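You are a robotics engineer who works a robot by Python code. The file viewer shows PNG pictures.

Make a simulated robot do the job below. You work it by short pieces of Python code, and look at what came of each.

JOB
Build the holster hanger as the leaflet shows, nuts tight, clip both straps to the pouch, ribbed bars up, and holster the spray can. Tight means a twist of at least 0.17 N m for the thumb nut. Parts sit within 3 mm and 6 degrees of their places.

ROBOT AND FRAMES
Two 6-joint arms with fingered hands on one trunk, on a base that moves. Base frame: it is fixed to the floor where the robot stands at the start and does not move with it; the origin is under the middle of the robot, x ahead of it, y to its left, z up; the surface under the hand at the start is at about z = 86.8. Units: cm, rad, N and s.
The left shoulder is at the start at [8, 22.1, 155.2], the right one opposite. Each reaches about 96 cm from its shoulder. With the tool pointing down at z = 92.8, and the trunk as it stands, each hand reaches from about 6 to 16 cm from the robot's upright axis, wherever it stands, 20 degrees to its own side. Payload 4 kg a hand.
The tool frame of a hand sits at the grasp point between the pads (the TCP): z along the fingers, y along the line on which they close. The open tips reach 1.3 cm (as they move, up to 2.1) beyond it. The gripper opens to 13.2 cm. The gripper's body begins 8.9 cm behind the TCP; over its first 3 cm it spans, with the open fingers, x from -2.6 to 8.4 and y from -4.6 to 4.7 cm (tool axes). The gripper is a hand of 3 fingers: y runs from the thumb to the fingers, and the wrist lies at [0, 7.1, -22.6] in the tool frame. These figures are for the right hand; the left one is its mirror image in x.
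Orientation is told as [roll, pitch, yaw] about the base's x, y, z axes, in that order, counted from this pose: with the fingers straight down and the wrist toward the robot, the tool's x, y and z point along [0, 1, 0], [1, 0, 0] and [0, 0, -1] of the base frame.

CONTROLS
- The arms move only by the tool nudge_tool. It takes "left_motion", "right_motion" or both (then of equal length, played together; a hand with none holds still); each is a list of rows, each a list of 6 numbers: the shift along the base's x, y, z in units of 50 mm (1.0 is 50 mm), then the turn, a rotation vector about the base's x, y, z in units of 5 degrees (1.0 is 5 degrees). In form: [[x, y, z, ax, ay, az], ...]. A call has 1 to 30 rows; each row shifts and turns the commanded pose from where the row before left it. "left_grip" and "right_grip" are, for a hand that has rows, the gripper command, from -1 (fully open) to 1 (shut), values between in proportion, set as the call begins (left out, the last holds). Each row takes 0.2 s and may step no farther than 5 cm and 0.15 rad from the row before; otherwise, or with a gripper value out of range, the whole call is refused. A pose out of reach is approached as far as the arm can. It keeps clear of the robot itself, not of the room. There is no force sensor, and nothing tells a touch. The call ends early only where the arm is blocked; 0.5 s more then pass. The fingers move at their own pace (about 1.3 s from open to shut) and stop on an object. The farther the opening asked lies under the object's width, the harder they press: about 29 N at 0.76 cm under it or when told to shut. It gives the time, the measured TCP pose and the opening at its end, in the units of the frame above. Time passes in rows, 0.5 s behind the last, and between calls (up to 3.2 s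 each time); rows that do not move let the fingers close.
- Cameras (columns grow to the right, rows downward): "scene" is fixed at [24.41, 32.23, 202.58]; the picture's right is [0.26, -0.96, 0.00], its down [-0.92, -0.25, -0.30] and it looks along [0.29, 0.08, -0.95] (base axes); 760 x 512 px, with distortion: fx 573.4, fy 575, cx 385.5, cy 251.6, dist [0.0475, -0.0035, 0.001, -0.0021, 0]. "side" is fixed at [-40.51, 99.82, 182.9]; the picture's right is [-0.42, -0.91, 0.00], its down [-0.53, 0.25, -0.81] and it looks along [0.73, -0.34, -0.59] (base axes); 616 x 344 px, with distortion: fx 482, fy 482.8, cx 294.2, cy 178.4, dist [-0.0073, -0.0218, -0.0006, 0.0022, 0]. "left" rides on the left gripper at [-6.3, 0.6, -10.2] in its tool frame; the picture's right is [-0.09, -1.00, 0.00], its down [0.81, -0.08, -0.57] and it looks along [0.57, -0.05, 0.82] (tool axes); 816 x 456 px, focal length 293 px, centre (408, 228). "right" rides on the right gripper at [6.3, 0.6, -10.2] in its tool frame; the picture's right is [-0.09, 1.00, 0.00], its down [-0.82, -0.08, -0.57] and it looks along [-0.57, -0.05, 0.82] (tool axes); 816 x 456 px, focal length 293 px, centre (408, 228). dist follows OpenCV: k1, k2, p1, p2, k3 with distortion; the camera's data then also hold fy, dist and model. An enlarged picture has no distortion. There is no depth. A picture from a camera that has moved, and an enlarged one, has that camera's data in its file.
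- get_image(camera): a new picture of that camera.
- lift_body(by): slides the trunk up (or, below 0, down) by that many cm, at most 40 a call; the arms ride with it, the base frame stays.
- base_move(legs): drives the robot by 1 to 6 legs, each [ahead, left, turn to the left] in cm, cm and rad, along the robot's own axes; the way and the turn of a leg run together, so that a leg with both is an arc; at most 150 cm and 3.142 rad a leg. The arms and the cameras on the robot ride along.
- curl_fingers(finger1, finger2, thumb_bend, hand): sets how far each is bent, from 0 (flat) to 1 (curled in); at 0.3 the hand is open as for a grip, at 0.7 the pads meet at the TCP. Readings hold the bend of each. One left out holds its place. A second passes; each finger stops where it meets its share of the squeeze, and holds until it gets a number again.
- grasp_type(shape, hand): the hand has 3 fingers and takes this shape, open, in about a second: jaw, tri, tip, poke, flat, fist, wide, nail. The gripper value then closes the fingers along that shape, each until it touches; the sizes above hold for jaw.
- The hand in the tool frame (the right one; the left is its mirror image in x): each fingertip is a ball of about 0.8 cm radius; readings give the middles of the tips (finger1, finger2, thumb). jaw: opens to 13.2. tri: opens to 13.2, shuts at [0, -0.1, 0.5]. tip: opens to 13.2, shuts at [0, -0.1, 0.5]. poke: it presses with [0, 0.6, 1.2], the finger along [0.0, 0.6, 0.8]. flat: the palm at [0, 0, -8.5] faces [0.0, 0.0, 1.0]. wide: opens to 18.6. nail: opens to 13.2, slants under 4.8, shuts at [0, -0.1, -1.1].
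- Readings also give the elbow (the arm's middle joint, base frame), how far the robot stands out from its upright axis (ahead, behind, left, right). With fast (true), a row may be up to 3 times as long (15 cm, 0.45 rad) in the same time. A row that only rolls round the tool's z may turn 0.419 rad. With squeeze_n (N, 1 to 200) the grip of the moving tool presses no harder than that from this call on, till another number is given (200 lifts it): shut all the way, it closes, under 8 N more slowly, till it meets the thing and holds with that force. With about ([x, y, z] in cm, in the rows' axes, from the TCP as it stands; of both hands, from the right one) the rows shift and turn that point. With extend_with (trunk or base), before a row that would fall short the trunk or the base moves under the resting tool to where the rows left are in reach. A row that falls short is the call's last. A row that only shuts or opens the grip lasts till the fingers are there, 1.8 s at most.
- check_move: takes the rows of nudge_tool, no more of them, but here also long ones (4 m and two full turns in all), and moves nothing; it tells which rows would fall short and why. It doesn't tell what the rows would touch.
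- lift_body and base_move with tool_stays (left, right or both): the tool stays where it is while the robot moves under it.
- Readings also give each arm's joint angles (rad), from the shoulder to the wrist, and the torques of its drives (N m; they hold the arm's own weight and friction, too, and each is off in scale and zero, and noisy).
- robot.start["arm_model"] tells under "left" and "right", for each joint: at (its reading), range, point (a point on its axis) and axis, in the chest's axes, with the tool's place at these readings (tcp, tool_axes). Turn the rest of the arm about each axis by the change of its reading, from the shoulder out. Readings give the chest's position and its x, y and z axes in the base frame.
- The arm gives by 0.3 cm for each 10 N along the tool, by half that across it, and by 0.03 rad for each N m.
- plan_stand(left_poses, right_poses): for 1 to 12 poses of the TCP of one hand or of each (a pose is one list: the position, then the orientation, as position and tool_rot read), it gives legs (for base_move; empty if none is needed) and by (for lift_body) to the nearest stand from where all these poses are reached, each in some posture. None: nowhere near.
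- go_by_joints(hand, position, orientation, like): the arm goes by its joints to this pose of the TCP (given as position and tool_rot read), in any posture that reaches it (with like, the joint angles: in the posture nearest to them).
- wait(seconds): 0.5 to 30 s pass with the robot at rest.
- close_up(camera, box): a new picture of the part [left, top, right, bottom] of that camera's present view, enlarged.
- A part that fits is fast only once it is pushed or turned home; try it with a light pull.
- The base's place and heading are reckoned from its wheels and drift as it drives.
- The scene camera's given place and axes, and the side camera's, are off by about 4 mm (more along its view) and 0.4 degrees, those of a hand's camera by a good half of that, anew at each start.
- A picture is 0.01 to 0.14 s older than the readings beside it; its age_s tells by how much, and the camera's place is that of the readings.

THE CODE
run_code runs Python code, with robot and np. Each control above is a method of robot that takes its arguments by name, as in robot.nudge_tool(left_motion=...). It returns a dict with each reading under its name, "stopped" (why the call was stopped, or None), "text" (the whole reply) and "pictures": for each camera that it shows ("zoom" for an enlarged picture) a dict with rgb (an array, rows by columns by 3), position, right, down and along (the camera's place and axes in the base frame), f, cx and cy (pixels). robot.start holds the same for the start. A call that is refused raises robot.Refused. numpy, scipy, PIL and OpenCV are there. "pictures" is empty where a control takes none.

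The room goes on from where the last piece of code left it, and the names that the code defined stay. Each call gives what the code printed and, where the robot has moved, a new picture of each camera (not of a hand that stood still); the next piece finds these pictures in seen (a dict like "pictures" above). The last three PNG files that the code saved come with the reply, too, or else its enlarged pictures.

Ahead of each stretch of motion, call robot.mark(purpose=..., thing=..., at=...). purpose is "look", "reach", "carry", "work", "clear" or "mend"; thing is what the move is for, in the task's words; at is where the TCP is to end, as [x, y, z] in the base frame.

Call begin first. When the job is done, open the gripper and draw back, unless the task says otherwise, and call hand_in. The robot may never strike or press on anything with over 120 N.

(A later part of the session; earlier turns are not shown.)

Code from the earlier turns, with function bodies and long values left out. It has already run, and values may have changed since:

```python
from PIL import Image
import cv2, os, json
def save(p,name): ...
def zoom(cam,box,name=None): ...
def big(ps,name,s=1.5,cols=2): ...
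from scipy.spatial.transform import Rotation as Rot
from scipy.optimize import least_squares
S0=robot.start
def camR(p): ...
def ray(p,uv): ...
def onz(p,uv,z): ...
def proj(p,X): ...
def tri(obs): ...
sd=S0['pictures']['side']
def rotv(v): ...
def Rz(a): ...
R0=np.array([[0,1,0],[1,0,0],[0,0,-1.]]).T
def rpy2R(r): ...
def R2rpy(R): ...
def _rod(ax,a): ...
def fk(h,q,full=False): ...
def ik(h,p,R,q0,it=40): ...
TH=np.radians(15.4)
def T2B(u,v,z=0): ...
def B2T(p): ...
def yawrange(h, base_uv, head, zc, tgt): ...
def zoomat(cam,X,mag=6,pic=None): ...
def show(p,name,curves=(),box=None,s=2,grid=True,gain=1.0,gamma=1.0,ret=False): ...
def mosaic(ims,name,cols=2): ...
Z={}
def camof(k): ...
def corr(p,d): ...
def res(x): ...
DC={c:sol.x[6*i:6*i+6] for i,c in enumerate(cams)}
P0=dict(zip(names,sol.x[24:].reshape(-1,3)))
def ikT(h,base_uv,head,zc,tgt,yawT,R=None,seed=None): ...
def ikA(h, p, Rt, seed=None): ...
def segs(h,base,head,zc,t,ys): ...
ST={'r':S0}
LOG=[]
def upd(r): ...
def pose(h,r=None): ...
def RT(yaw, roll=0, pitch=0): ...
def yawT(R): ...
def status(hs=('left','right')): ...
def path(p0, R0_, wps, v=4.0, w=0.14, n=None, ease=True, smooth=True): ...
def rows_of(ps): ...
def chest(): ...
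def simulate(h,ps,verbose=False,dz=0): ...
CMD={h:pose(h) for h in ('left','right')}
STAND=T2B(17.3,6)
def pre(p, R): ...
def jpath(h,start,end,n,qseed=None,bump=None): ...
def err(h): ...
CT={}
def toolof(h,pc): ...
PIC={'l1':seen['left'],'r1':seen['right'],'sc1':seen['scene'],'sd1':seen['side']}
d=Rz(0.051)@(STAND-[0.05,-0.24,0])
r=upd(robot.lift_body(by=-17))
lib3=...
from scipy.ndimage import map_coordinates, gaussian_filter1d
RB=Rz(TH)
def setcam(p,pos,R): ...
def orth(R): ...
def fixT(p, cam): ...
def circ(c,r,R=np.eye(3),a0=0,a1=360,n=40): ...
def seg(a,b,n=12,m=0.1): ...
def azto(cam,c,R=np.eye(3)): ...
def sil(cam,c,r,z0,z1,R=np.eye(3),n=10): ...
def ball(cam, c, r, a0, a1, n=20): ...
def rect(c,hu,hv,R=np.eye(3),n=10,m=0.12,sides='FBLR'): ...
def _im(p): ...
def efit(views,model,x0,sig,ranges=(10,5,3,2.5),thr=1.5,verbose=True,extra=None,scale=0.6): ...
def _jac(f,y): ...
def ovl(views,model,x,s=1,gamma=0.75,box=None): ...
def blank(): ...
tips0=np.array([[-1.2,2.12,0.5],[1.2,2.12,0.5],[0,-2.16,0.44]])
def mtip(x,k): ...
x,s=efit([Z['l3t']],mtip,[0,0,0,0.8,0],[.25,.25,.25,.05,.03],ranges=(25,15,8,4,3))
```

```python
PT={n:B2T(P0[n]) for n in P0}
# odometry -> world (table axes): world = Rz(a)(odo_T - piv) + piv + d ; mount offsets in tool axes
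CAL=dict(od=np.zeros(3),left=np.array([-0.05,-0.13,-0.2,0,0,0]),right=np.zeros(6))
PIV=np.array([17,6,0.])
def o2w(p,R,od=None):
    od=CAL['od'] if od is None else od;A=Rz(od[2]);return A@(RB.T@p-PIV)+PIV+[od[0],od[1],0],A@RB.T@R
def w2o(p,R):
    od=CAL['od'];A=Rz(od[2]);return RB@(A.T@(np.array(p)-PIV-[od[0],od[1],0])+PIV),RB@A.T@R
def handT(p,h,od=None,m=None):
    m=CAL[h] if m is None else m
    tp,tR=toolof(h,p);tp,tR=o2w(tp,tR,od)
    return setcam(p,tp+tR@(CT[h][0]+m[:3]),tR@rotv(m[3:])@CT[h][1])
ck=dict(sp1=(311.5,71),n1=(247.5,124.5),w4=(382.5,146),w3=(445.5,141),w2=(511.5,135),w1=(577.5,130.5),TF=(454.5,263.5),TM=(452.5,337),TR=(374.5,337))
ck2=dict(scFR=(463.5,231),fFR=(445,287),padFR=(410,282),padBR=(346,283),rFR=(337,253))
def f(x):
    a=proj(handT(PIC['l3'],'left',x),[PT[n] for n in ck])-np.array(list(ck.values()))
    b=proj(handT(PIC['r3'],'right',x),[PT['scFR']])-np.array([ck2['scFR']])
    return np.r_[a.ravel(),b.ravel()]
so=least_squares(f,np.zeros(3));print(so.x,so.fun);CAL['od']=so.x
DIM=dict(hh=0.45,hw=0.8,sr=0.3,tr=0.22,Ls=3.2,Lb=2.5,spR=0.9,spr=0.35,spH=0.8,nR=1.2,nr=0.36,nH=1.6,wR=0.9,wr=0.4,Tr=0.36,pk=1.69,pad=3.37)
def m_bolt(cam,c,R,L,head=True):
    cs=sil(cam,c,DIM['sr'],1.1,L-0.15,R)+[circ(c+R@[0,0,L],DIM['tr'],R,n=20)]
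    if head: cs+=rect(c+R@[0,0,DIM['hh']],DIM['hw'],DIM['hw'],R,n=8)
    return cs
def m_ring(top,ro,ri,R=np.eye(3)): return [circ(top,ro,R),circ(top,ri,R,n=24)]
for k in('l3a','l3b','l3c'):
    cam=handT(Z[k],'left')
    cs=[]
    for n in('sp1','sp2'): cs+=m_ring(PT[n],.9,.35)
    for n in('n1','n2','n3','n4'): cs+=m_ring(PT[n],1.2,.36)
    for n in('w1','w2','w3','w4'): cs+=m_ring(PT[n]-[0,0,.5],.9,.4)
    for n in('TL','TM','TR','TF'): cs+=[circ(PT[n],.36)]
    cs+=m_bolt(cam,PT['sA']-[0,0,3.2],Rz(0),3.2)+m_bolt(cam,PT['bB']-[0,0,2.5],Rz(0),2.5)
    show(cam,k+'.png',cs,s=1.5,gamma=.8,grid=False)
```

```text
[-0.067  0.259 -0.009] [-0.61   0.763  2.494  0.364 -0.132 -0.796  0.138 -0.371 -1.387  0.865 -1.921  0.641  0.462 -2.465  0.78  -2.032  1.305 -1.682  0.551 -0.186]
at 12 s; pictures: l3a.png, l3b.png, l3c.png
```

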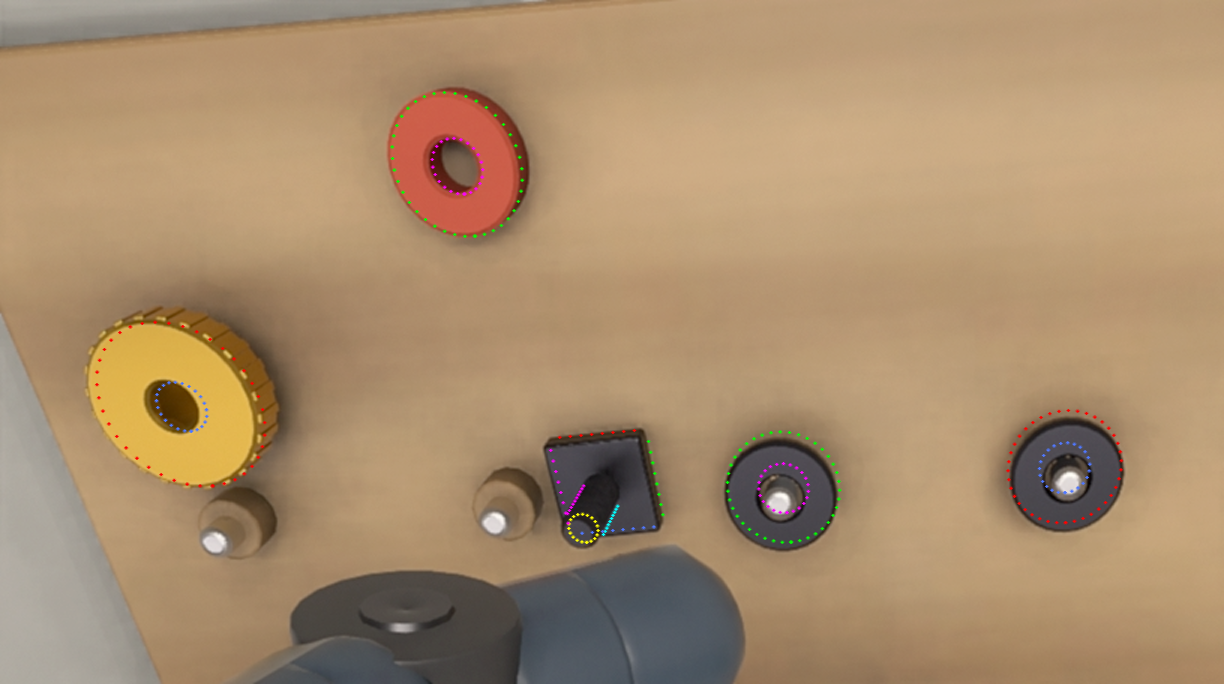

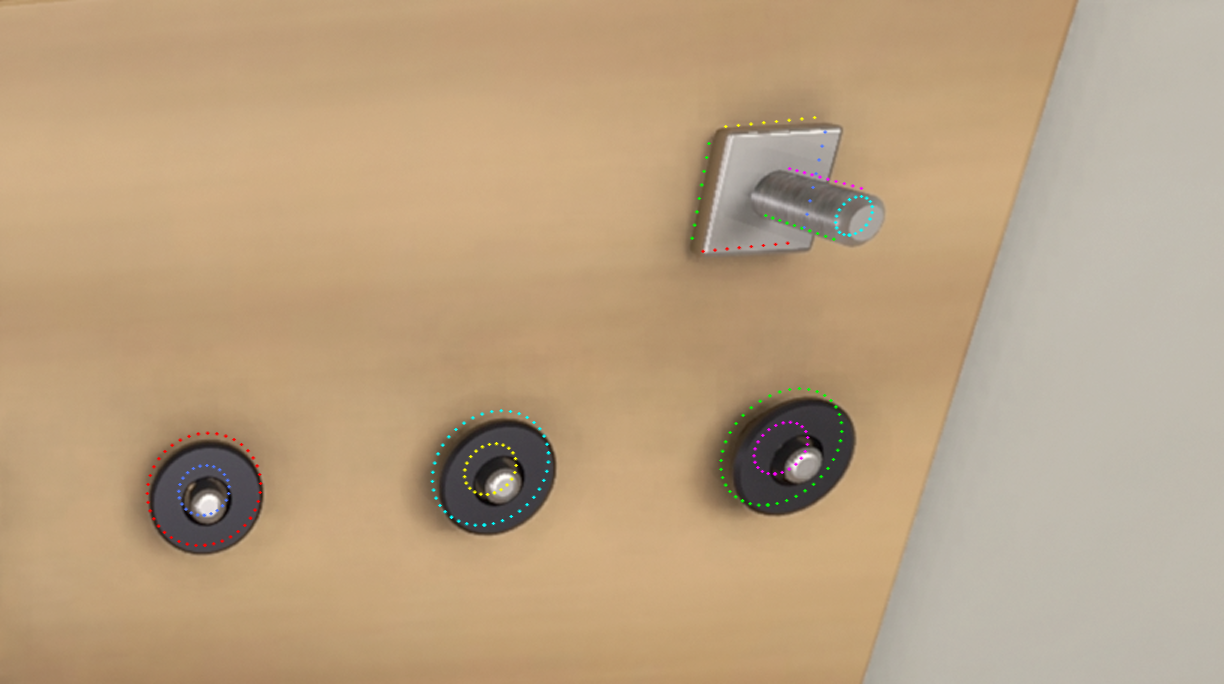

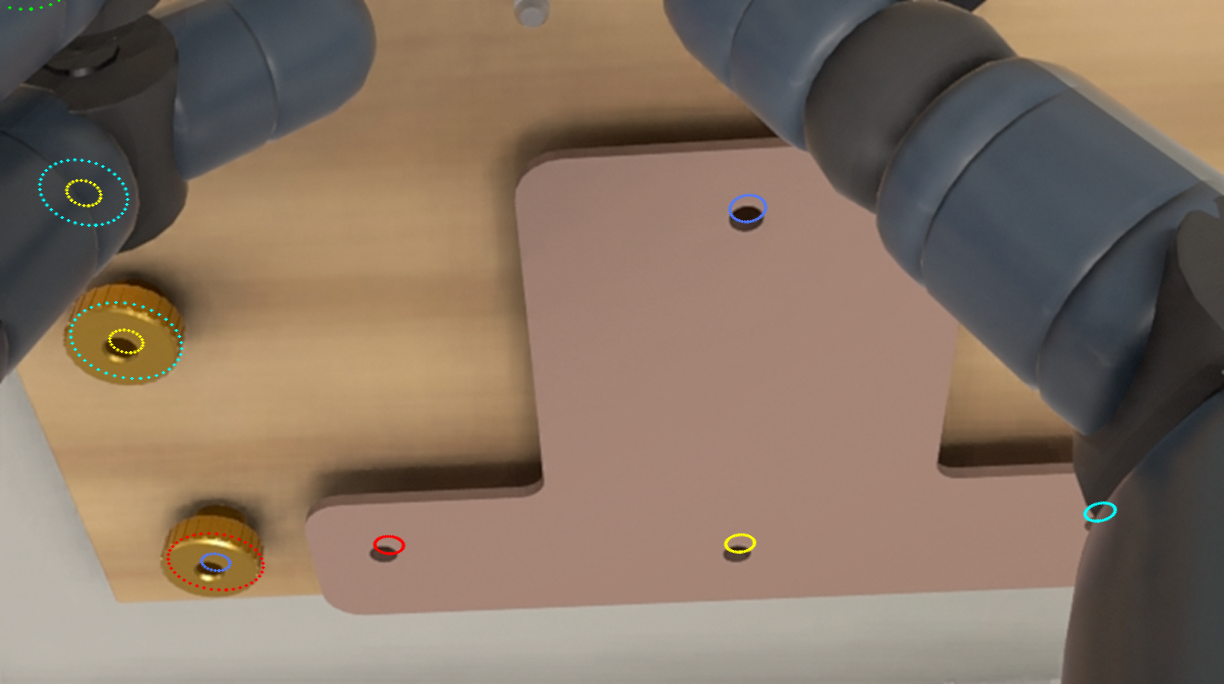

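```python
def dcam(cam,d): return setcam(cam,cam['position']+d[:3],rotv(d[3:6])@camR(cam))
Z['l1p']=Z['l1b']
keys=['spR','spr','nR','nr','wR','wr','Tr','wz','tr']
DIM['wz']=0.45
def feat(n,cam,c,D=DIM):
    if n[:2]=='sp': return m_ring(c,D['spR'],D['spr'])[:2]
    if n[0]=='n': return [circ(c,D['nr'],n=24),circ(c,D['nR'],a0=azto(cam,c)+100,a1=azto(cam,c)+260,n=20)]
    if n in('w1','w2','w3','w4'): return [circ(c-[0,0,D['wz']],D['wR'])]
    if n[0]=='T': return [circ(c,D['Tr'],n=24)]
vis={'l3a':['sp1','n1','w4','w3'],'l3b':['w3','w2','w1'],'l3c':['TF','TM','TR','n3','n4']}
ks=list(vis);base_=[handT(Z[k],'left') for k in ks]
def m(x,k):
    cam=dcam(base_[k],x[:6]);D=dict(DIM);D.update(zip(keys,x[6:]))
    return cam,[c for n in vis[ks[k]] for c in feat(n,cam,PT[n],D)]
x,s=efit([Z[k] for k in ks],m,[0,0,-.3,0,0,0]+[DIM[k] for k in keys],[.3]*3+[.005]*3+[.03]*7+[.1,.01],ranges=(10,6,4,3,2.5));print(x[:3],np.degrees(x[3:6]),dict(zip(keys,x[6:].round(3))))
DIM.update(zip(keys,x[6:]))
mosaic(ovl([Z[k] for k in ks],m,x,s=1.0),'a.png')
```

```text
fit ['167/188 med 0.21', '113/120 med 0.22', '145/160 med 0.35']
[ 0.047  0.053 -0.237] [-0.201  0.113  0.224] {'spR': np.float64(0.902), 'spr': np.float64(0.336), 'nR': np.float64(1.187), 'nr': np.float64(0.349), 'wR': np.float64(0.895), 'wr': np.float64(0.4), 'Tr': np.float64(0.332), 'wz': np.float64(0.346), 'tr': np.float64(0.22)}
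at 12 s; pictures: a.png
```

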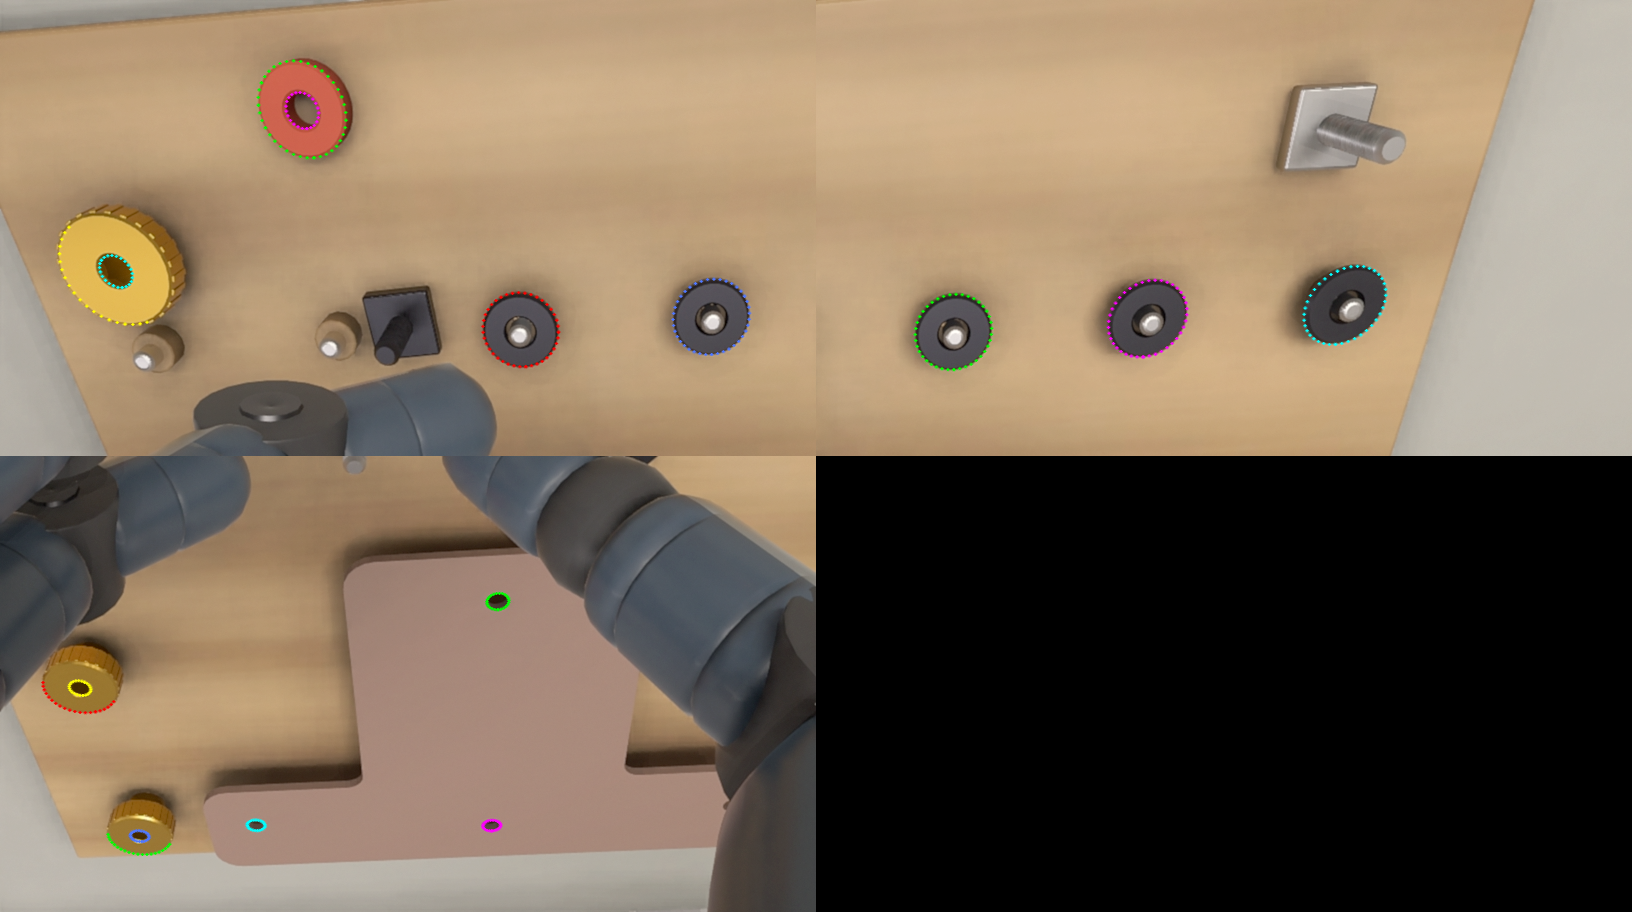

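```python
JIG=dict(c=np.array([66.65,-9.14,88.173]),yaw=np.radians(0.15))
PK=dict(M=np.array([0,0,0.]),F=np.array([-11.2,0,0]),L=np.array([-0.6,8.8,0]),R=np.array([-0.6,-8.8,0]))
def jp(n,J=None):
    J=J or JIG;return J['c']+Rz(J['yaw'])@PK[n]
def m_jig(J=None,which='MFLRP',D=DIM,sides='FBLR'):
    J=J or JIG;R=Rz(J['yaw']);cs=[]
    for n in which:
        if n=='P': cs+=rect(J['c']+R@[-5.6,0,0],D['pad'],D['pad'],R,n=16,sides=sides)
        else: cs+=rect(jp(n,J),D['pk'],D['pk'],R,sides=sides)
    return cs
Z0=np.zeros(3)
vs=dict(sc_j2=(fixT(Z['sc_j2'],'scene'),'MFLRP',0),sd_j1=(fixT(Z['sd_j1'],'side'),'MFLRP',0),r0a=(handT(Z['r0a'],'right',Z0,np.zeros(6)),'MFP',1),l0a=(handT(Z['l0a'],'left',Z0,np.zeros(6)),'L',1),r1a=(handT(Z['r1a'],'right',Z0),'MFRP',1),r2a=(handT(Z['r2a'],'right'),'MFLRP',1),r3a=(handT(Z['r3a'],'right'),'MFLRP',1))
ks=['sc_j2','sd_j1']
def m(x,k):
    D=dict(DIM,pk=x[4],pad=x[5]);return vs[ks[k]][0],m_jig(dict(c=x[:3],yaw=x[3]),vs[ks[k]][1],D)
x,s=efit([Z[k] for k in ks],m,np.r_[JIG['c'],JIG['yaw'],1.69,3.37],[.1,.1,.1,.01,.03,.03],ranges=(3,2.5,2));print(x,s)
JIG=dict(c=x[:3],yaw=x[3]);DIM.update(pk=x[4],pad=x[5])
ims=[];PN={}
for k in ['r0a','l0a','r1a','r2a','r3a']:
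    m=lambda x,_:(dcam(vs[k][0],x),m_jig(which=vs[k][1]))
    x0=np.zeros(6)
    if k=='r0a': x0[:3]=B2T(DC['right'][:3])
    x,s=efit([Z[k]],m,x0,[.25]*3+[.004]*3,ranges=(8,6,4,3,2.5,2));print(k,x[:3],np.degrees(x[3:]),s[:3]);PN[k]=dcam(vs[k][0],x)
    ims+=ovl([Z[k]],m,x,s=0.9,gamma=1)
mosaic(ims[1:],'a.png')
```

```text
fit ['224/224 med 0.12', '216/224 med 0.09']
[66.649 -9.12  88.211  0.002  1.691  3.39 ] [0.003 0.003 0.005 0.    0.002 0.002]
fit ['144/144 med 0.11']
r0a [ 0.108 -0.073  0.113] [0.083 0.001 0.057] [0.033 0.038 0.017]
fit ['40/40 med 0.06']
l0a [-0.044 -0.041  0.002] [ 0.     0.024 -0.002] [0.056 0.057 0.029]
fit ['170/184 med 0.13']
r1a [-0.251 -0.291 -0.066] [ 0.014  0.019 -0.056] [0.052 0.035 0.049]
fit ['212/224 med 0.13']
r2a [ 0.099 -0.254  0.137] [-0.045 -0.034  0.247] [0.039 0.021 0.042]
fit ['213/224 med 0.22']
r3a [ 0.089 -0.204  0.133] [-0.048 -0.03   0.243] [0.018 0.016 0.019]
at 12 s; pictures: a.png
```

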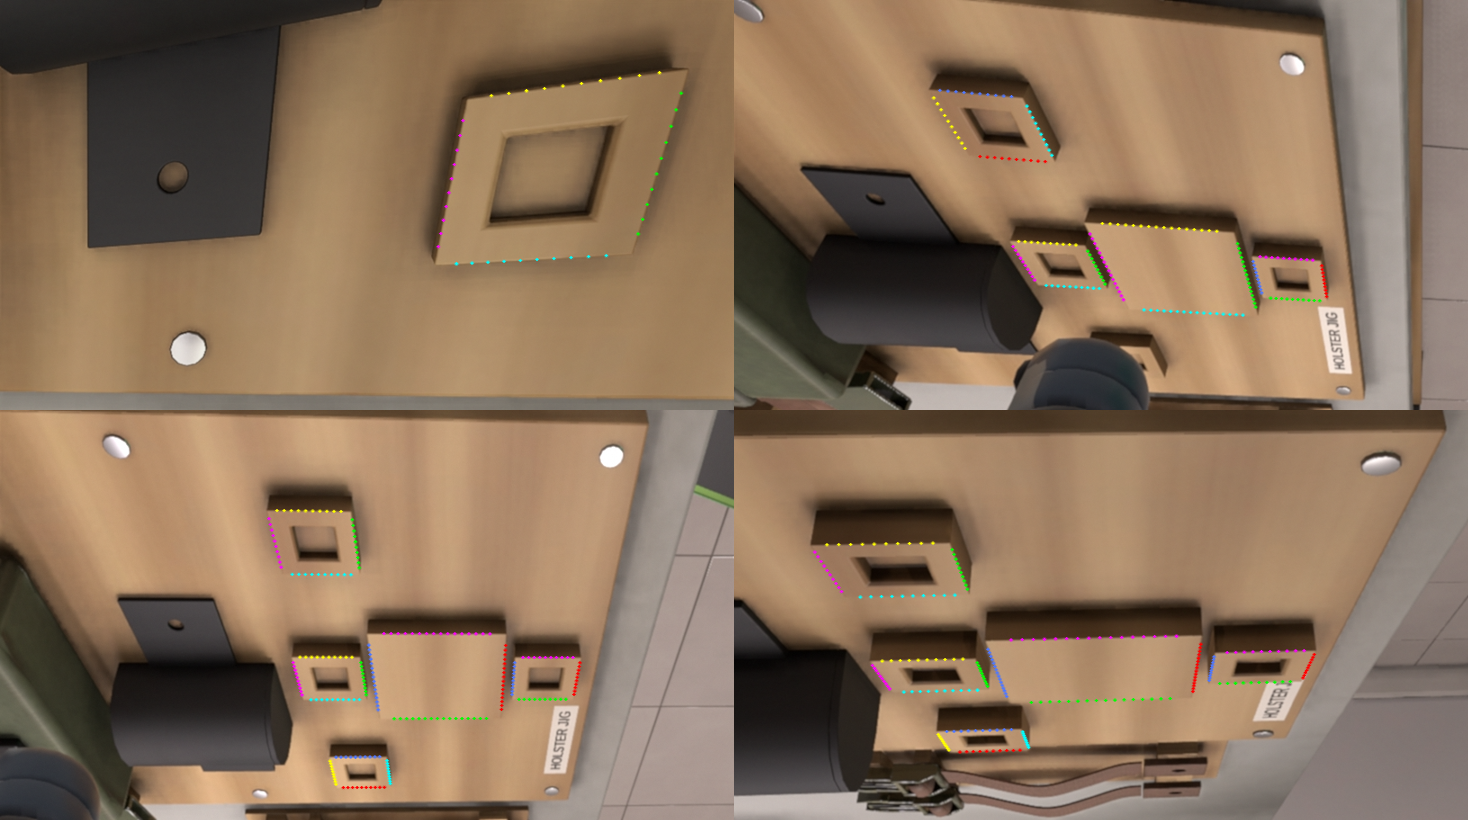

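```python
def pnp_parts(ks,names,od=None,ranges=(10,6,4,3,2.5)):
    b=[handT(Z[k],'left',od) for k in ks]
    def m(x,k):
        cam=dcam(b[k],x);return cam,[c for n in names[k] for c in feat(n,cam,PT[n])]
    x,s=efit([Z[k] for k in ks],m,np.zeros(6),[.25]*3+[.004]*3,ranges=ranges);print(ks,x[:3],np.degrees(x[3:]),s[:3])
    for k,c in zip(ks,b): PN[k]=dcam(c,x)
pnp_parts(['l1b'],[['sp1','n1','n2','n3','n4','sp2','w4','w3','TF','TM','TL','TR']],Z0,(8,5,3,2.5))
pnp_parts(['l2a','l2b'],[['sp1','n1','n2','w1','w2','w3','w4'],['TF','TM','TR']],None,(8,5,3,2.5))
pnp_parts(['l3a','l3b','l3c'],list(vis.values()))
OBS=[('left',Z['l0a'],PN['l0a'],0,'j'),('right',Z['r0a'],PN['r0a'],0,'j'),('right',Z['r1a'],PN['r1a'],0,'j'),('left',Z['l1b'],PN['l1b'],0,'p'),('left',Z['l2a'],PN['l2a'],1,'p'),('left',Z['l3a'],PN['l3a'],1,'p'),('right',Z['r2a'],PN['r2a'],1,'j'),('right',Z['r3a'],PN['r3a'],1,'j')]
def fcal(x):
    r=[]
    for h,p,c,e,g in OBS:
        cam=handT(p,h,x[0:3] if e==0 else x[3:6],x[6:12] if h=='left' else x[12:18])
        r+=list((c['position']-cam['position']-[0,0,x[18] if g=='j' else x[19]])/0.08)+list(Rot.from_matrix(camR(c)@camR(cam).T).as_rotvec()/0.002)
    for i in(6,12): r+=list(x[i:i+3]/0.2)+list(x[i+3:i+6]/0.003)
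    r+=[(x[18]-x[19])/0.15]
    ct=CT['left'][1].T@(x[6:9]-[-0.154,-0.153,-0.397])+np.cross([0,0,-12.4],CT['left'][1].T@x[9:12])
    r+=[ct[0]/.04,ct[1]/.05,ct[2]/.2]
    return np.array(r)
so=least_squares(fcal,np.zeros(20));x=so.x;print('od0',x[:3],'od1',x[3:6],'\nL',x[6:9],np.degrees(x[9:12]),'\nR',x[12:15],np.degrees(x[15:18]),'dz',x[18:]);print(so.fun[:48].reshape(-1,6).round(1),so.fun[-3:])
blank()
```

```text
fit ['400/480 med 0.32']
['l1b'] [ 0.151 -0.026 -0.095] [-0.109  0.064 -0.029] [0.015 0.03  0.044]
fit ['296/312 med 0.23', '72/72 med 0.25']
['l2a', 'l2b'] [ 0.11   0.237 -0.191] [-0.31   0.145  0.21 ] [0.02  0.043 0.012]
fit ['170/188 med 0.21', '113/120 med 0.22', '145/160 med 0.36']
['l3a', 'l3b', 'l3c'] [ 0.048  0.054 -0.235] [-0.203  0.117  0.224] [0.005 0.01  0.004]
od0 [-0.004 -0.06  -0.001] od1 [ 0.049  0.168 -0.007] 
L [ 0.05  -0.184 -0.086] [-0.142 -0.038 -0.055] 
R [ 0.128  0.169 -0.141] [-0.006  0.037 -0.074] dz [-0.01  -0.056]
[[ 1.9 -0.1  0.3  0.8  1.3  0.4]
 [-0.9 -0.4 -0.2  0.4  0.1  0.5]
 [-0.7  0.3 -1.6  0.4  0.5 -0.4]
 [-0.3  0.3  0.9  0.3  0.1 -0.1]
 [ 0.5  1.9 -0.3 -1.6  0.7 -0. ]
 [-0.3 -0.4 -0.8 -0.6  0.5  0.1]
 [-0.1 -1.1  0.9 -0.1 -0.   0.2]
 [-0.2 -0.4  0.8 -0.1 -0.   0.1]] [-0.163 -0.401  1.863]
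at 12 s; pictures: a.png
```

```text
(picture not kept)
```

```python
CAL.update(od=x[3:6].copy(),left=x[6:12].copy(),right=x[12:18].copy())
def toolW(h,cam):
    m=CAL[h];tR=camR(cam)@(rotv(m[3:])@CT[h][1]).T;return cam['position']-tR@(CT[h][0]+m[:3]),tR
tp,tR=toolW('left',PN['l3a']);print(tp,o2w(*pose('left'))[0])
Z['sd_h3']=zoomat('side',RB@tp,pic=sd);Z['r3h']=zoom('right',[275,365,411,441])
cs_=[fixT(Z['sd_h3'],'side'),setcam(Z['l3t'],PN['l3a']['position'],camR(PN['l3a'])),setcam(Z['r3h'],PN['r3a']['position'],camR(PN['r3a']))]
def m(x,k):
    cam=cs_[k];T=[tp+tR@(x[:3]+t+[0,x[4]*sg,0]) for t,sg in zip(tips0,(1,1,-1))]
    if k==0: return cam,[ball(cam,T[0],x[3],100,210),ball(cam,T[1],x[3],100,210),ball(cam,T[2],x[3],-50,60)]
    if k==1: return cam,[ball(cam,T[0],x[3],-45,65),ball(cam,T[1],x[3],-55,55),ball(cam,T[2],x[3],135,255)]
    return cam,[circ(T[0],.02),circ(T[1],.02)]
x,s=efit([Z['sd_h3'],Z['l3t']],m,[0.1,0,0.15,0.81,0.02],[.2,.2,.2,.03,.04],ranges=(8,5,3,2.5));print(x,s)
ims=ovl([Z['sd_h3'],Z['l3t'],Z['r3h']],m,x,s=1.0);ims[0]=cv2.resize(ims[0][90:280,200:480],None,fx=2.4,fy=2.4,interpolation=cv2.INTER_CUBIC)
mosaic([ims[0],ims[2]],'a.png')
BOLT={}
V=dict(sc=fixT(Z['sc_p1'],'scene'),sd=fixT(Z['sd_p1'],'side'),a=PN['l3a'],b=PN['l3b'],t=cs_[1]);ims=[]
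for n,y0,L,v3 in(('sA',0,3.2,'b'),('sB',35,3.2,'t'),('bA',42,2.5,None),('bB',3,2.5,'a')):
    cams=[V['sc'],V['sd']]+([V[v3]] if v3 else [])
    def m(x,k):
        cam=cams[k];c=np.r_[x[:2],x[2]-L];R=Rz(x[3])
        return cam,sil(cam,c,x[6],1.1,L-.15)+[circ(c+[0,0,L],x[7],n=20)]+rect(c+[0,0,x[4]],x[5],x[5],R,n=10)
    x,s=efit(cams,m,np.r_[PT[n],np.radians(y0),.45,.79,.3,.2],[.05,.05,.05,.1,.04,.02,.01,.02],ranges=(5,3,2.5,2));print(n,x,np.degrees(x[3]));BOLT[n]=dict(tip=x[:3],yaw=x[3],L=L)
    ims+=ovl(cams,m,x,s=3,box='auto')[-2:]
mosaic(ims,'b.png',4)
```

```text
[74.508 62.073 98.085] [74.578 62.171 98.19 ]
fit ['51/60 med 0.44', '36/60 med 0.54']
[-0.038  0.006 -0.109  0.845  0.028] [0.01  0.002 0.017 0.006 0.007]
fit ['74/80 med 0.38', '61/80 med 0.35', '76/80 med 0.18']
sA [71.68  72.808 89.912 -0.034  0.496  0.754  0.295  0.195] -1.926172389442792
fit ['76/80 med 0.29', '76/80 med 0.48', '78/80 med 0.28']
sB [80.216 61.649 89.919  0.682  0.51   0.757  0.292  0.196] 39.06837596258178
fit ['74/80 med 0.22', '66/80 med 0.28']
bA [82.248 68.985 89.206  0.802  0.53   0.788  0.295  0.196] 45.92479259916295
fit ['71/80 med 0.22', '66/80 med 0.21', '70/80 med 0.18']
bB [74.959 57.368 89.222  0.016  0.394  0.847  0.292  0.201] 0.9369835675070673
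at 12 s; pictures: a.png
```

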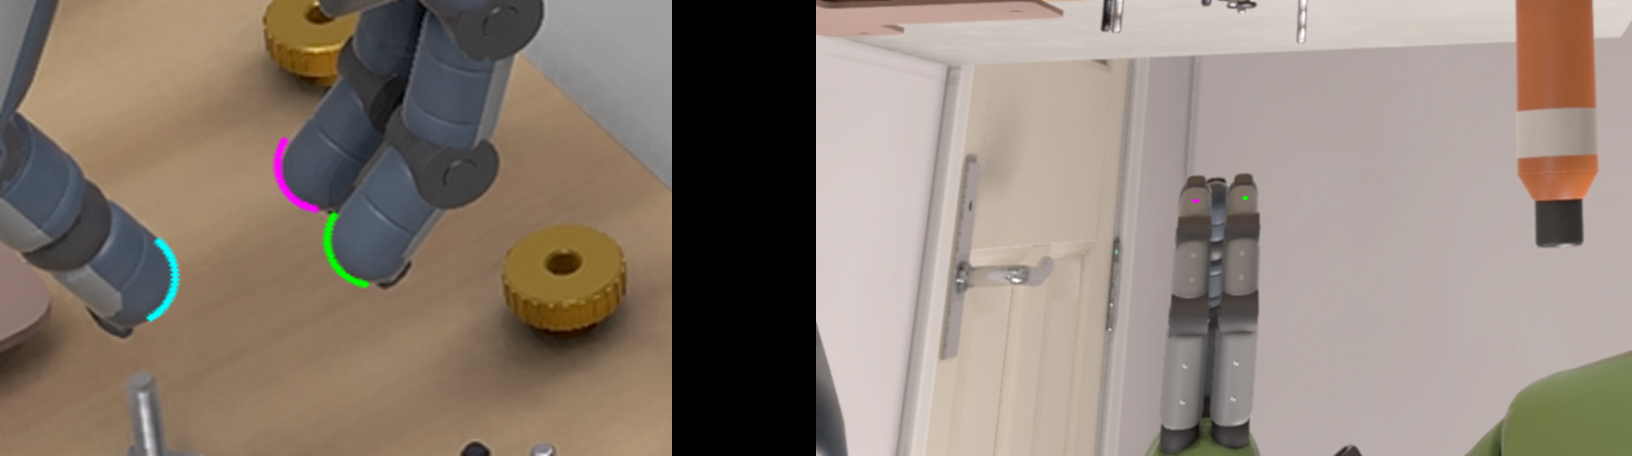

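```python
lib4=r'''
def RW(yaw,roll=0,pitch=0): return Rz(np.radians(yaw))@R0@rotv([0,np.radians(roll),0])@rotv([np.radians(pitch),0,0])
def yawW(R): return np.degrees(np.arctan2(R[1,1],R[0,1]))
def readW(h): return o2w(*pose(h))
def reach(h,p,R,dz=0,seed=None):
    c,Rc=chest();po,Ro=w2o(p,R);q,e,mg=ikA(h,Rc.T@(po-c-[0,0,dz]),Rc.T@Ro,seed)
    return 'mg %.2f elbq %.2f q6 %.2f q7 %.2f'%(mg,q[3],q[5],q[6]) if e<1e-3 else 'NO'
def plan(h,wps,start=None,**kw):
    p0,Ra=start or CUR[h];ps=path(p0,Ra,wps,**kw);return ps,[w2o(*x) for x in ps]
def run(plans,grip=None,sq=None,quiet=False,sim=True,**kw):
    # plans: {hand:(world poses, odometry poses)}
    n=max(len(v[0]) for v in plans.values())-1
    rows={h:rows_of(v[1]) for h,v in plans.items()}
    for h in rows:
        rows[h]+=[[0.]*6]*(n-len(rows[h]))
        if sim and n>3:
            import io,contextlib
            with contextlib.redirect_stdout(io.StringIO()) as f: o=simulate(h,plans[h][1])
            assert o[:,0].max()<0.02 and o[:,1].min()>0.0,f.getvalue()
    for i in range(0,n,30):
        a={h+'_motion':rows[h][i:i+30] for h in rows}
        if i==0:
            for h,g in (grip or {}).items(): a[h+'_grip']=float(g)
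            if sq is not None: a['squeeze_n']=sq
        r=upd(robot.nudge_tool(**a,**kw))
        if r['stopped']: break
    for h in plans:
        p,R=readW(h);tp,tR=plans[h][0][-1];d=p-tp;e=np.degrees(Rot.from_matrix(R@tR.T).as_rotvec())
        L=sum(np.linalg.norm(a[0]-b[0]) for a,b in zip(plans[h][0][1:],plans[h][0][:-1]))
        CUR[h]=(p,R) if (r['stopped'] or L>15) else (tp,tR)
        if not quiet: print(h,'at',p.round(2),'yaw %.1f'%yawW(R),'off',d.round(2),e.round(2),'open',r[h+'_opening'],'t',r['time_s'],'chest z',r['chest position'][2])
    return r
def move(h,wps,grip=None,sq=None,quiet=False,hold=0,**kw):
    ps,po=plan(h,wps,**kw);ps+=[ps[-1]]*hold;po+=[po[-1]]*hold
    return run({h:(ps,po)},None if grip is None else {h:grip},sq,quiet)
def G(op): return float(np.clip(1-op/6.6,-1,1))
def setgrip(h,g,sq=None,n=1):
    a={h+'_motion':[[0.]*6]*n,h+'_grip':float(g)}
    if sq is not None: a['squeeze_n']=sq
    r=upd(robot.nudge_tool(**a));print(h,'open',r[h+'_opening'],r[h+'_fingertips'],r[h+'_bend']);return r
def mark(purpose,thing,p): robot.mark(purpose=purpose,thing=thing,at=[round(float(x),1) for x in w2o(np.array(p,float),np.eye(3))[0]])
def snap(cam,X=None,mag=3,box=None):
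    # enlarged picture about world point X, camera in world axes
    if box is None:
        if cam in('scene','side'): full=fixT(S0['pictures'][cam],cam)
        else:
            p,R=readW(cam);m=CAL[cam];full=setcam(S0['pictures'][cam],p+R@(CT[cam][0]+m[:3]),R@rotv(m[3:])@CT[cam][1])
        H,W=full['rgb'].shape[:2];u,v=proj(full,X);w,hh=int(round(W/mag)),int(round(H/mag))
        l=int(round(min(max(u-w/2,0),W-w)));t=int(round(min(max(v-hh/2,0),H-hh)));box=[l,t,l+w,t+hh]
    z=zoom(cam,box)
    return fixT(z,cam) if cam in('scene','side') else handT(z,cam)
def same(z,cam): return setcam(z,cam['position'],camR(cam))
'''
exec(lib4)
CUR={'left':(tp,tR),'right':toolW('right',PN['r3a'])}
for n,ys in(('sB',(-71,-121,-130)),('sA',(-112,-100)),('bA',(-115,-125)),('bB',(-110,))):
    for y in ys: print(n,y,reach('left',BOLT[n]['tip'],RW(y)),reach('left',BOLT[n]['tip']+[0,0,7],RW(y)))
for n,ys in(('M',(-200,-210)),('F',(-160,-169,-188)),('L',(-200.8,)),('R',(-161,-171))):
    for y in ys: print(n,y,reach('left',jp(n)+[0,0,2],RW(y)),reach('left',jp(n)+[0,0,8],RW(y)))
```

```text
sB -71 mg 0.43 elbq 1.14 q6 -1.58 q7 -1.85 mg 0.29 elbq 1.28 q6 -1.71 q7 -1.97
sB -121 mg 0.29 elbq 1.37 q6 -1.21 q7 -2.71 mg 0.24 elbq 1.50 q6 -1.38 q7 -2.76
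sB -130 mg 0.11 elbq 1.39 q6 -1.18 q7 -2.89 mg 0.08 elbq 1.52 q6 -1.35 q7 -2.92
sA -112 mg 0.22 elbq 1.30 q6 -1.16 q7 -2.79 mg 0.17 elbq 1.43 q6 -1.34 q7 -2.83
sA -100 mg 0.45 elbq 1.27 q6 -1.22 q7 -2.55 mg 0.39 elbq 1.40 q6 -1.38 q7 -2.62
bA -115 mg 0.38 elbq 1.01 q6 -1.07 q7 -2.62 mg 0.31 elbq 1.18 q6 -1.24 q7 -2.69
bA -125 mg 0.16 elbq 1.04 q6 -1.03 q7 -2.84 mg 0.12 elbq 1.20 q6 -1.21 q7 -2.88
bB -110 mg 0.48 elbq 1.61 q6 -1.34 q7 -2.53 mg 0.40 elbq 1.74 q6 -1.52 q7 -2.60
M -200 mg 0.31 elbq 1.87 q6 -1.38 q7 -2.70 mg 0.26 elbq 1.97 q6 -1.54 q7 -2.75
M -210 mg 0.12 elbq 1.88 q6 -1.34 q7 -2.88 mg 0.09 elbq 1.99 q6 -1.50 q7 -2.91
F -160 mg 0.15 elbq 1.93 q6 -1.86 q7 -1.93 mg 0.02 elbq 2.04 q6 -1.98 q7 -2.06
F -169 mg 0.24 elbq 1.97 q6 -1.77 q7 -2.05 mg 0.11 elbq 2.07 q6 -1.90 q7 -2.17
F -188 mg 0.42 elbq 2.03 q6 -1.59 q7 -2.32 mg 0.27 elbq 2.14 q6 -1.74 q7 -2.41
L -200.8 mg 0.15 elbq 2.06 q6 -1.37 q7 -2.86 mg 0.11 elbq 2.17 q6 -1.55 q7 -2.89
R -161 mg 0.33 elbq 1.48 q6 -1.68 q7 -1.94 mg 0.21 elbq 1.59 q6 -1.80 q7 -2.04
R -171 mg 0.42 elbq 1.53 q6 -1.59 q7 -2.09 mg 0.29 elbq 1.64 q6 -1.72 q7 -2.18
at 12 s; pictures: none, as the robot has not moved
```

```python
def boltgrasp(n,yaw,below):
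    R=RW(yaw);return BOLT[n]['tip']+R@[0.6,0.03,0]+[0,0,0.5-below],R
gp,gR=boltgrasp('sB',-71,0.8)
mark('reach','silver bolt',gp)
move('left',[(gp+[0,0,2.2],gR)],v=3);
def locate_parts(names,box=(150,0,700,307),show_=None):
    z=snap('left',box=list(box))
    def m(x,k):
        cam=dcam(z,x);cs=[]
        for n in names:
            cs+=m_bolt(cam,BOLT[n]['tip']-[0,0,BOLT[n]['L']],Rz(BOLT[n]['yaw']),BOLT[n]['L']) if n in BOLT else feat(n,cam,PT[n])
        return cam,cs
    return z,m
DIM.update(hh=0.47,hw=0.78,sr=0.294,tr=0.197)
```

```text
left at [80.78 61.85 91.9 ] yaw -71.1 off [-0.01  0.03  0.08] [-0.22  0.47 -0.13] open 2.66 t 14.0 chest z 138.29
at 14 s; pictures: scene, left, side
```

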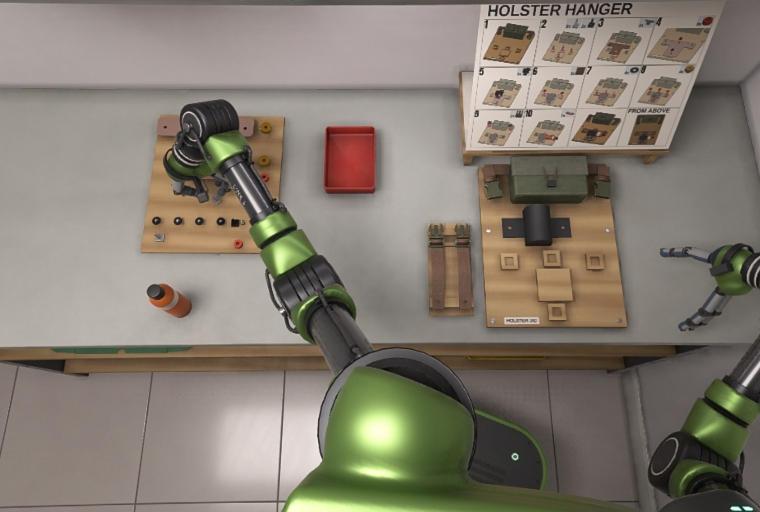

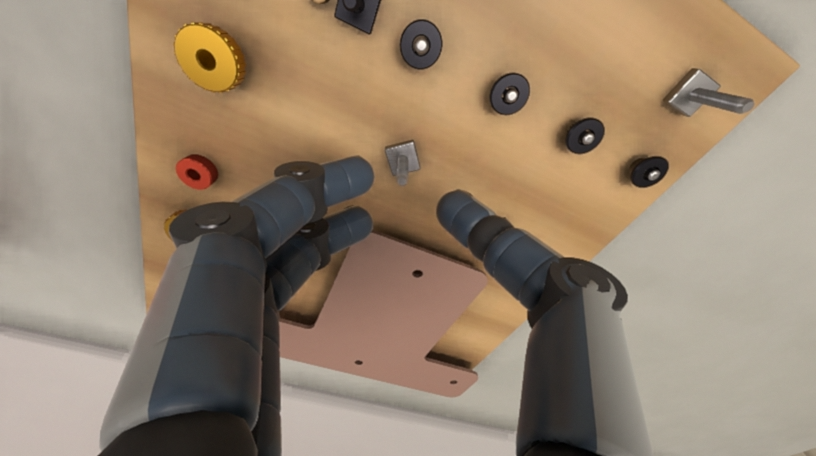

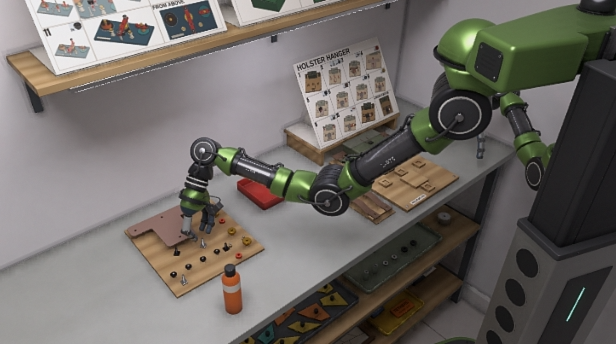

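```python
lib5=r'''
HB=[]
def fingermask(z):
    # bluish or neutral-dark finger pixels in the lower part of the hand picture
    im=z['rgb'].astype(int);m=((im[...,2]-im[...,0])>9).astype(np.uint8)
    m=cv2.morphologyEx(m,cv2.MORPH_OPEN,np.ones((15,15),np.uint8))
    return cv2.dilate(m,np.ones((9,9),np.uint8))>0
def locate(h,boxes,curves,ranges=(12,7,4,3,2.5),name=None,setcur=True,sig=(.15,.003),mask=False,s=0.9):
    raw=[zoom(h,b) for b in boxes];zs=[handT(z,h) for z in raw]
    if mask:
        for z in zs: z['mask']=fingermask(z)
    def m(x,k):
        cam=dcam(zs[k],x);return cam,curves(cam)
    x,sd_=efit(zs,m,np.zeros(6),[sig[0]]*3+[sig[1]]*3,ranges=ranges)
    cams=[dcam(z,x) for z in zs];tp,tR=toolW(h,cams[0])
    print(h,'pnp d',x[:3].round(2),np.degrees(x[3:]).round(2),'sd',sd_[:3].round(2),'tool',tp,'yaw %.2f'%yawW(tR),'tilt',np.degrees(tR[:2,2]).round(2),'vs CUR',(tp-CUR[h][0]).round(2))
    HB.append((h,raw[0],cams[0],ST['r']))
    if setcur: CUR[h]=(tp,tR)
    if name: mosaic(ovl(zs,m,x,s=s),name)
    else: blank()
    return cams
def partcurves(names):
    def f(cam):
        cs=[]
        for n in names: cs+=m_bolt(cam,BOLT[n]['tip']-[0,0,BOLT[n]['L']],Rz(BOLT[n]['yaw']),BOLT[n]['L']) if n in BOLT else feat(n,cam,PT[n])
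        return cs
    return f
'''
exec(lib5)
cams=locate('left',[(160,0,560,224),(380,60,780,284)],partcurves(['sB','sA','w1','w2','w3','w4','n2','sp2','TF']),name='a.png')
print('grasp',gp)
```

```text
fit ['210/436 med 0.33', '253/436 med 0.33']
left pnp d [-0.07  0.01 -0.2 ] [-0.01  0.09 -0.02] sd [0.01 0.01 0.  ] tool [80.554 61.935 91.8  ] yaw -71.19 tilt [-0.4   0.01] vs CUR [-0.24  0.12 -0.02]
grasp [80.793 61.816 89.619]
at 14 s; pictures: a.png
```

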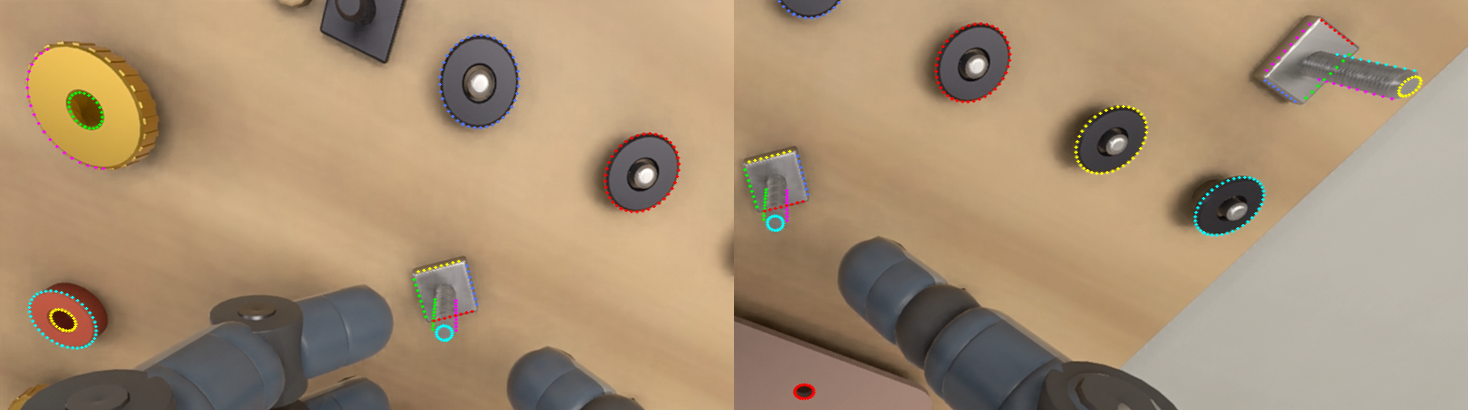

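```python
move('left',[(gp,gR)],n=3,hold=1);
cams=locate('left',[(160,0,560,224),(380,60,780,284)],partcurves(['sB','w1','w2','w3','n2','sp2','TF']))
tp,tR=CUR['left'];print('stem in tool',tR.T@(BOLT['sB']['tip']-[0,0,.8]-tp))
T=[tp+tR@t for t in tips0]
a=snap('side',tp,6);b=snap('scene',tp,6)
mosaic([show(a,None,T,s=2.5,box=(170,60,450,280),gamma=.8,grid=False),show(b,None,T,s=2.5,box=(230,140,530,360),gamma=.8,grid=False)],'a.png')
```

```text
left at [81.03 61.67 89.65] yaw -71.2 off [ 0.24 -0.15  0.03] [-0.15  0.25 -0.25] open 2.66 t 15.1 chest z 138.29
fit ['139/324 med 0.42', '163/324 med 0.33']
left pnp d [-0.03  0.13 -0.13] [-0.02  0.11 -0.01] sd [0.01 0.01 0.01] tool [80.977 61.638 89.481] yaw -71.17 tilt [-0.12 -0.1 ] vs CUR [ 0.18 -0.18 -0.14]
stem in tool [-0.716 -0.256  0.364]
at 15 s; pictures: scene, left, side, a.png
```

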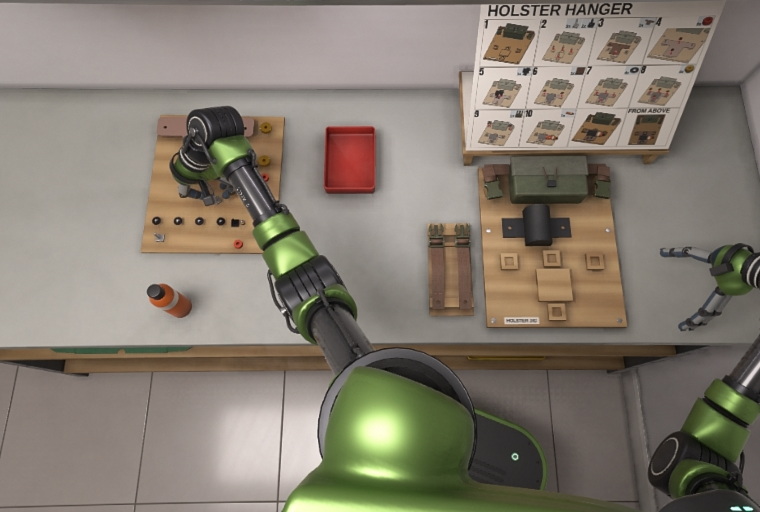

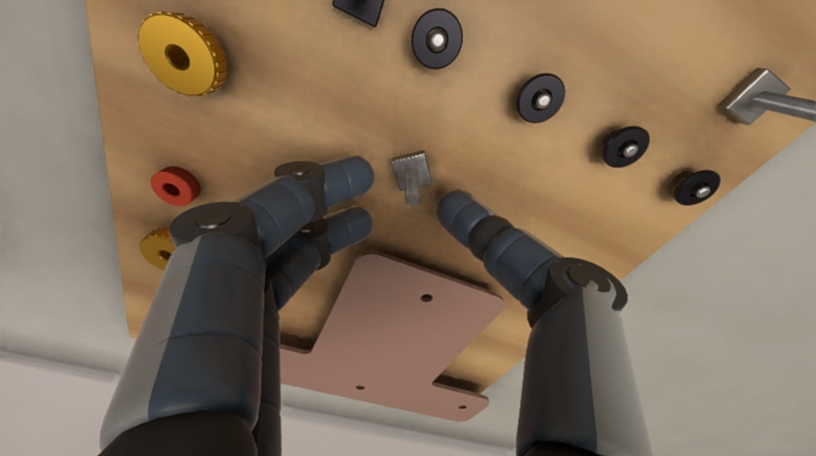

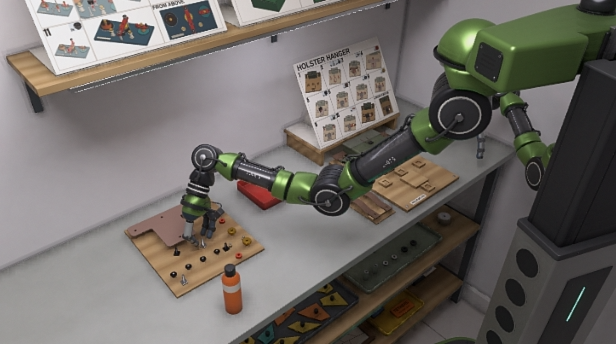

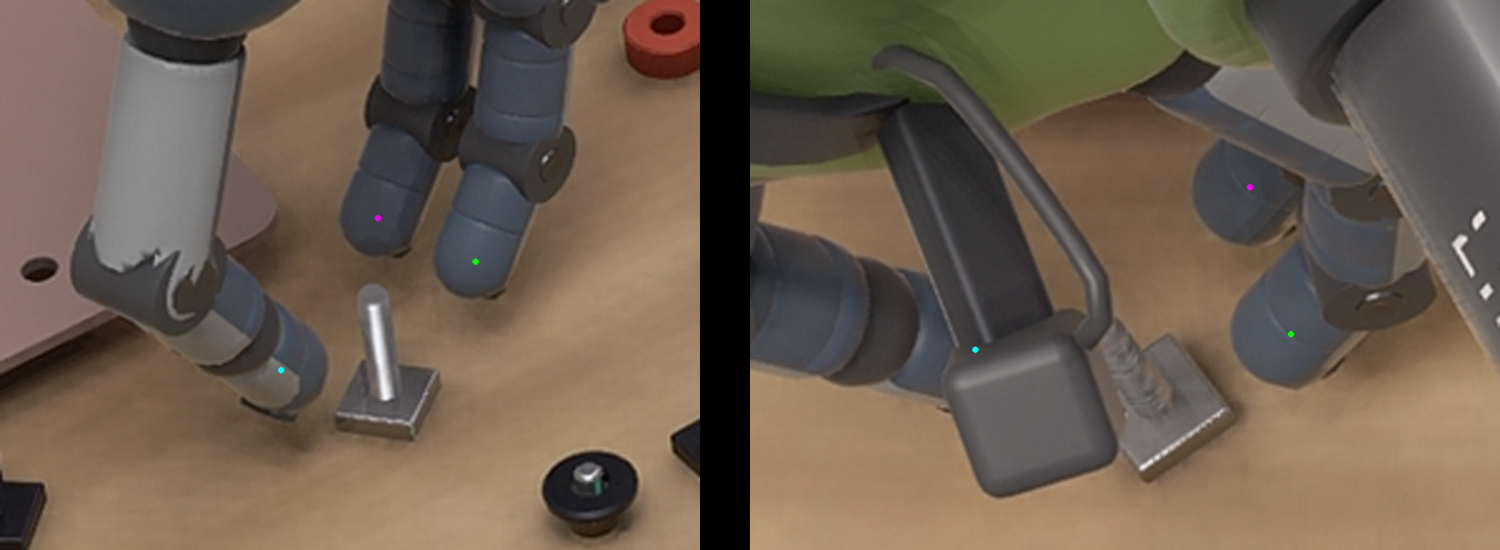

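```python
move('left',[(gp,gR)],n=1);
cams=locate('left',[(160,0,560,224),(380,60,780,284)],partcurves(['sB','w1','w2','w3','n2','sp2','TF']))
tp,tR=CUR['left'];d=tR.T@(BOLT['sB']['tip']-[0,0,.8]-tp);print('stem in tool',d)
if abs(d[0]+.6)<.15 and abs(d[1]+.03)<.13:
    setgrip('left',1,sq=6)
    a=snap('side',tp,6);b=snap('left',tp,5)
    mosaic([show(a,None,s=2.5,box=(170,60,450,280),gamma=.8,grid=False),show(b,None,s=1.1,gamma=.8,grid=False)],'a.png')
```

```text
left at [80.88 61.71 89.81] yaw -70.7 off [ 0.09 -0.11  0.19] [-0.18 -0.18  0.27] open 2.66 t 15.6 chest z 138.29
fit ['144/324 med 0.37', '163/324 med 0.32']
left pnp d [-0.1   0.14 -0.04] [0.02 0.14 0.07] sd [0.01 0.01 0.01] tool [80.828 61.785 89.641] yaw -70.66 tilt [ 0.32 -0.13] vs CUR [ 0.03 -0.03  0.02]
stem in tool [-0.624 -0.076  0.519]
left open 0.02 [[-1.22, 0.68, 0.58], [1.23, 0.42, 0.34], [0.04, -0.74, 0.27]] [0.7, 0.72, 0.72]
at 17 s; pictures: scene, left, side, a.png
```

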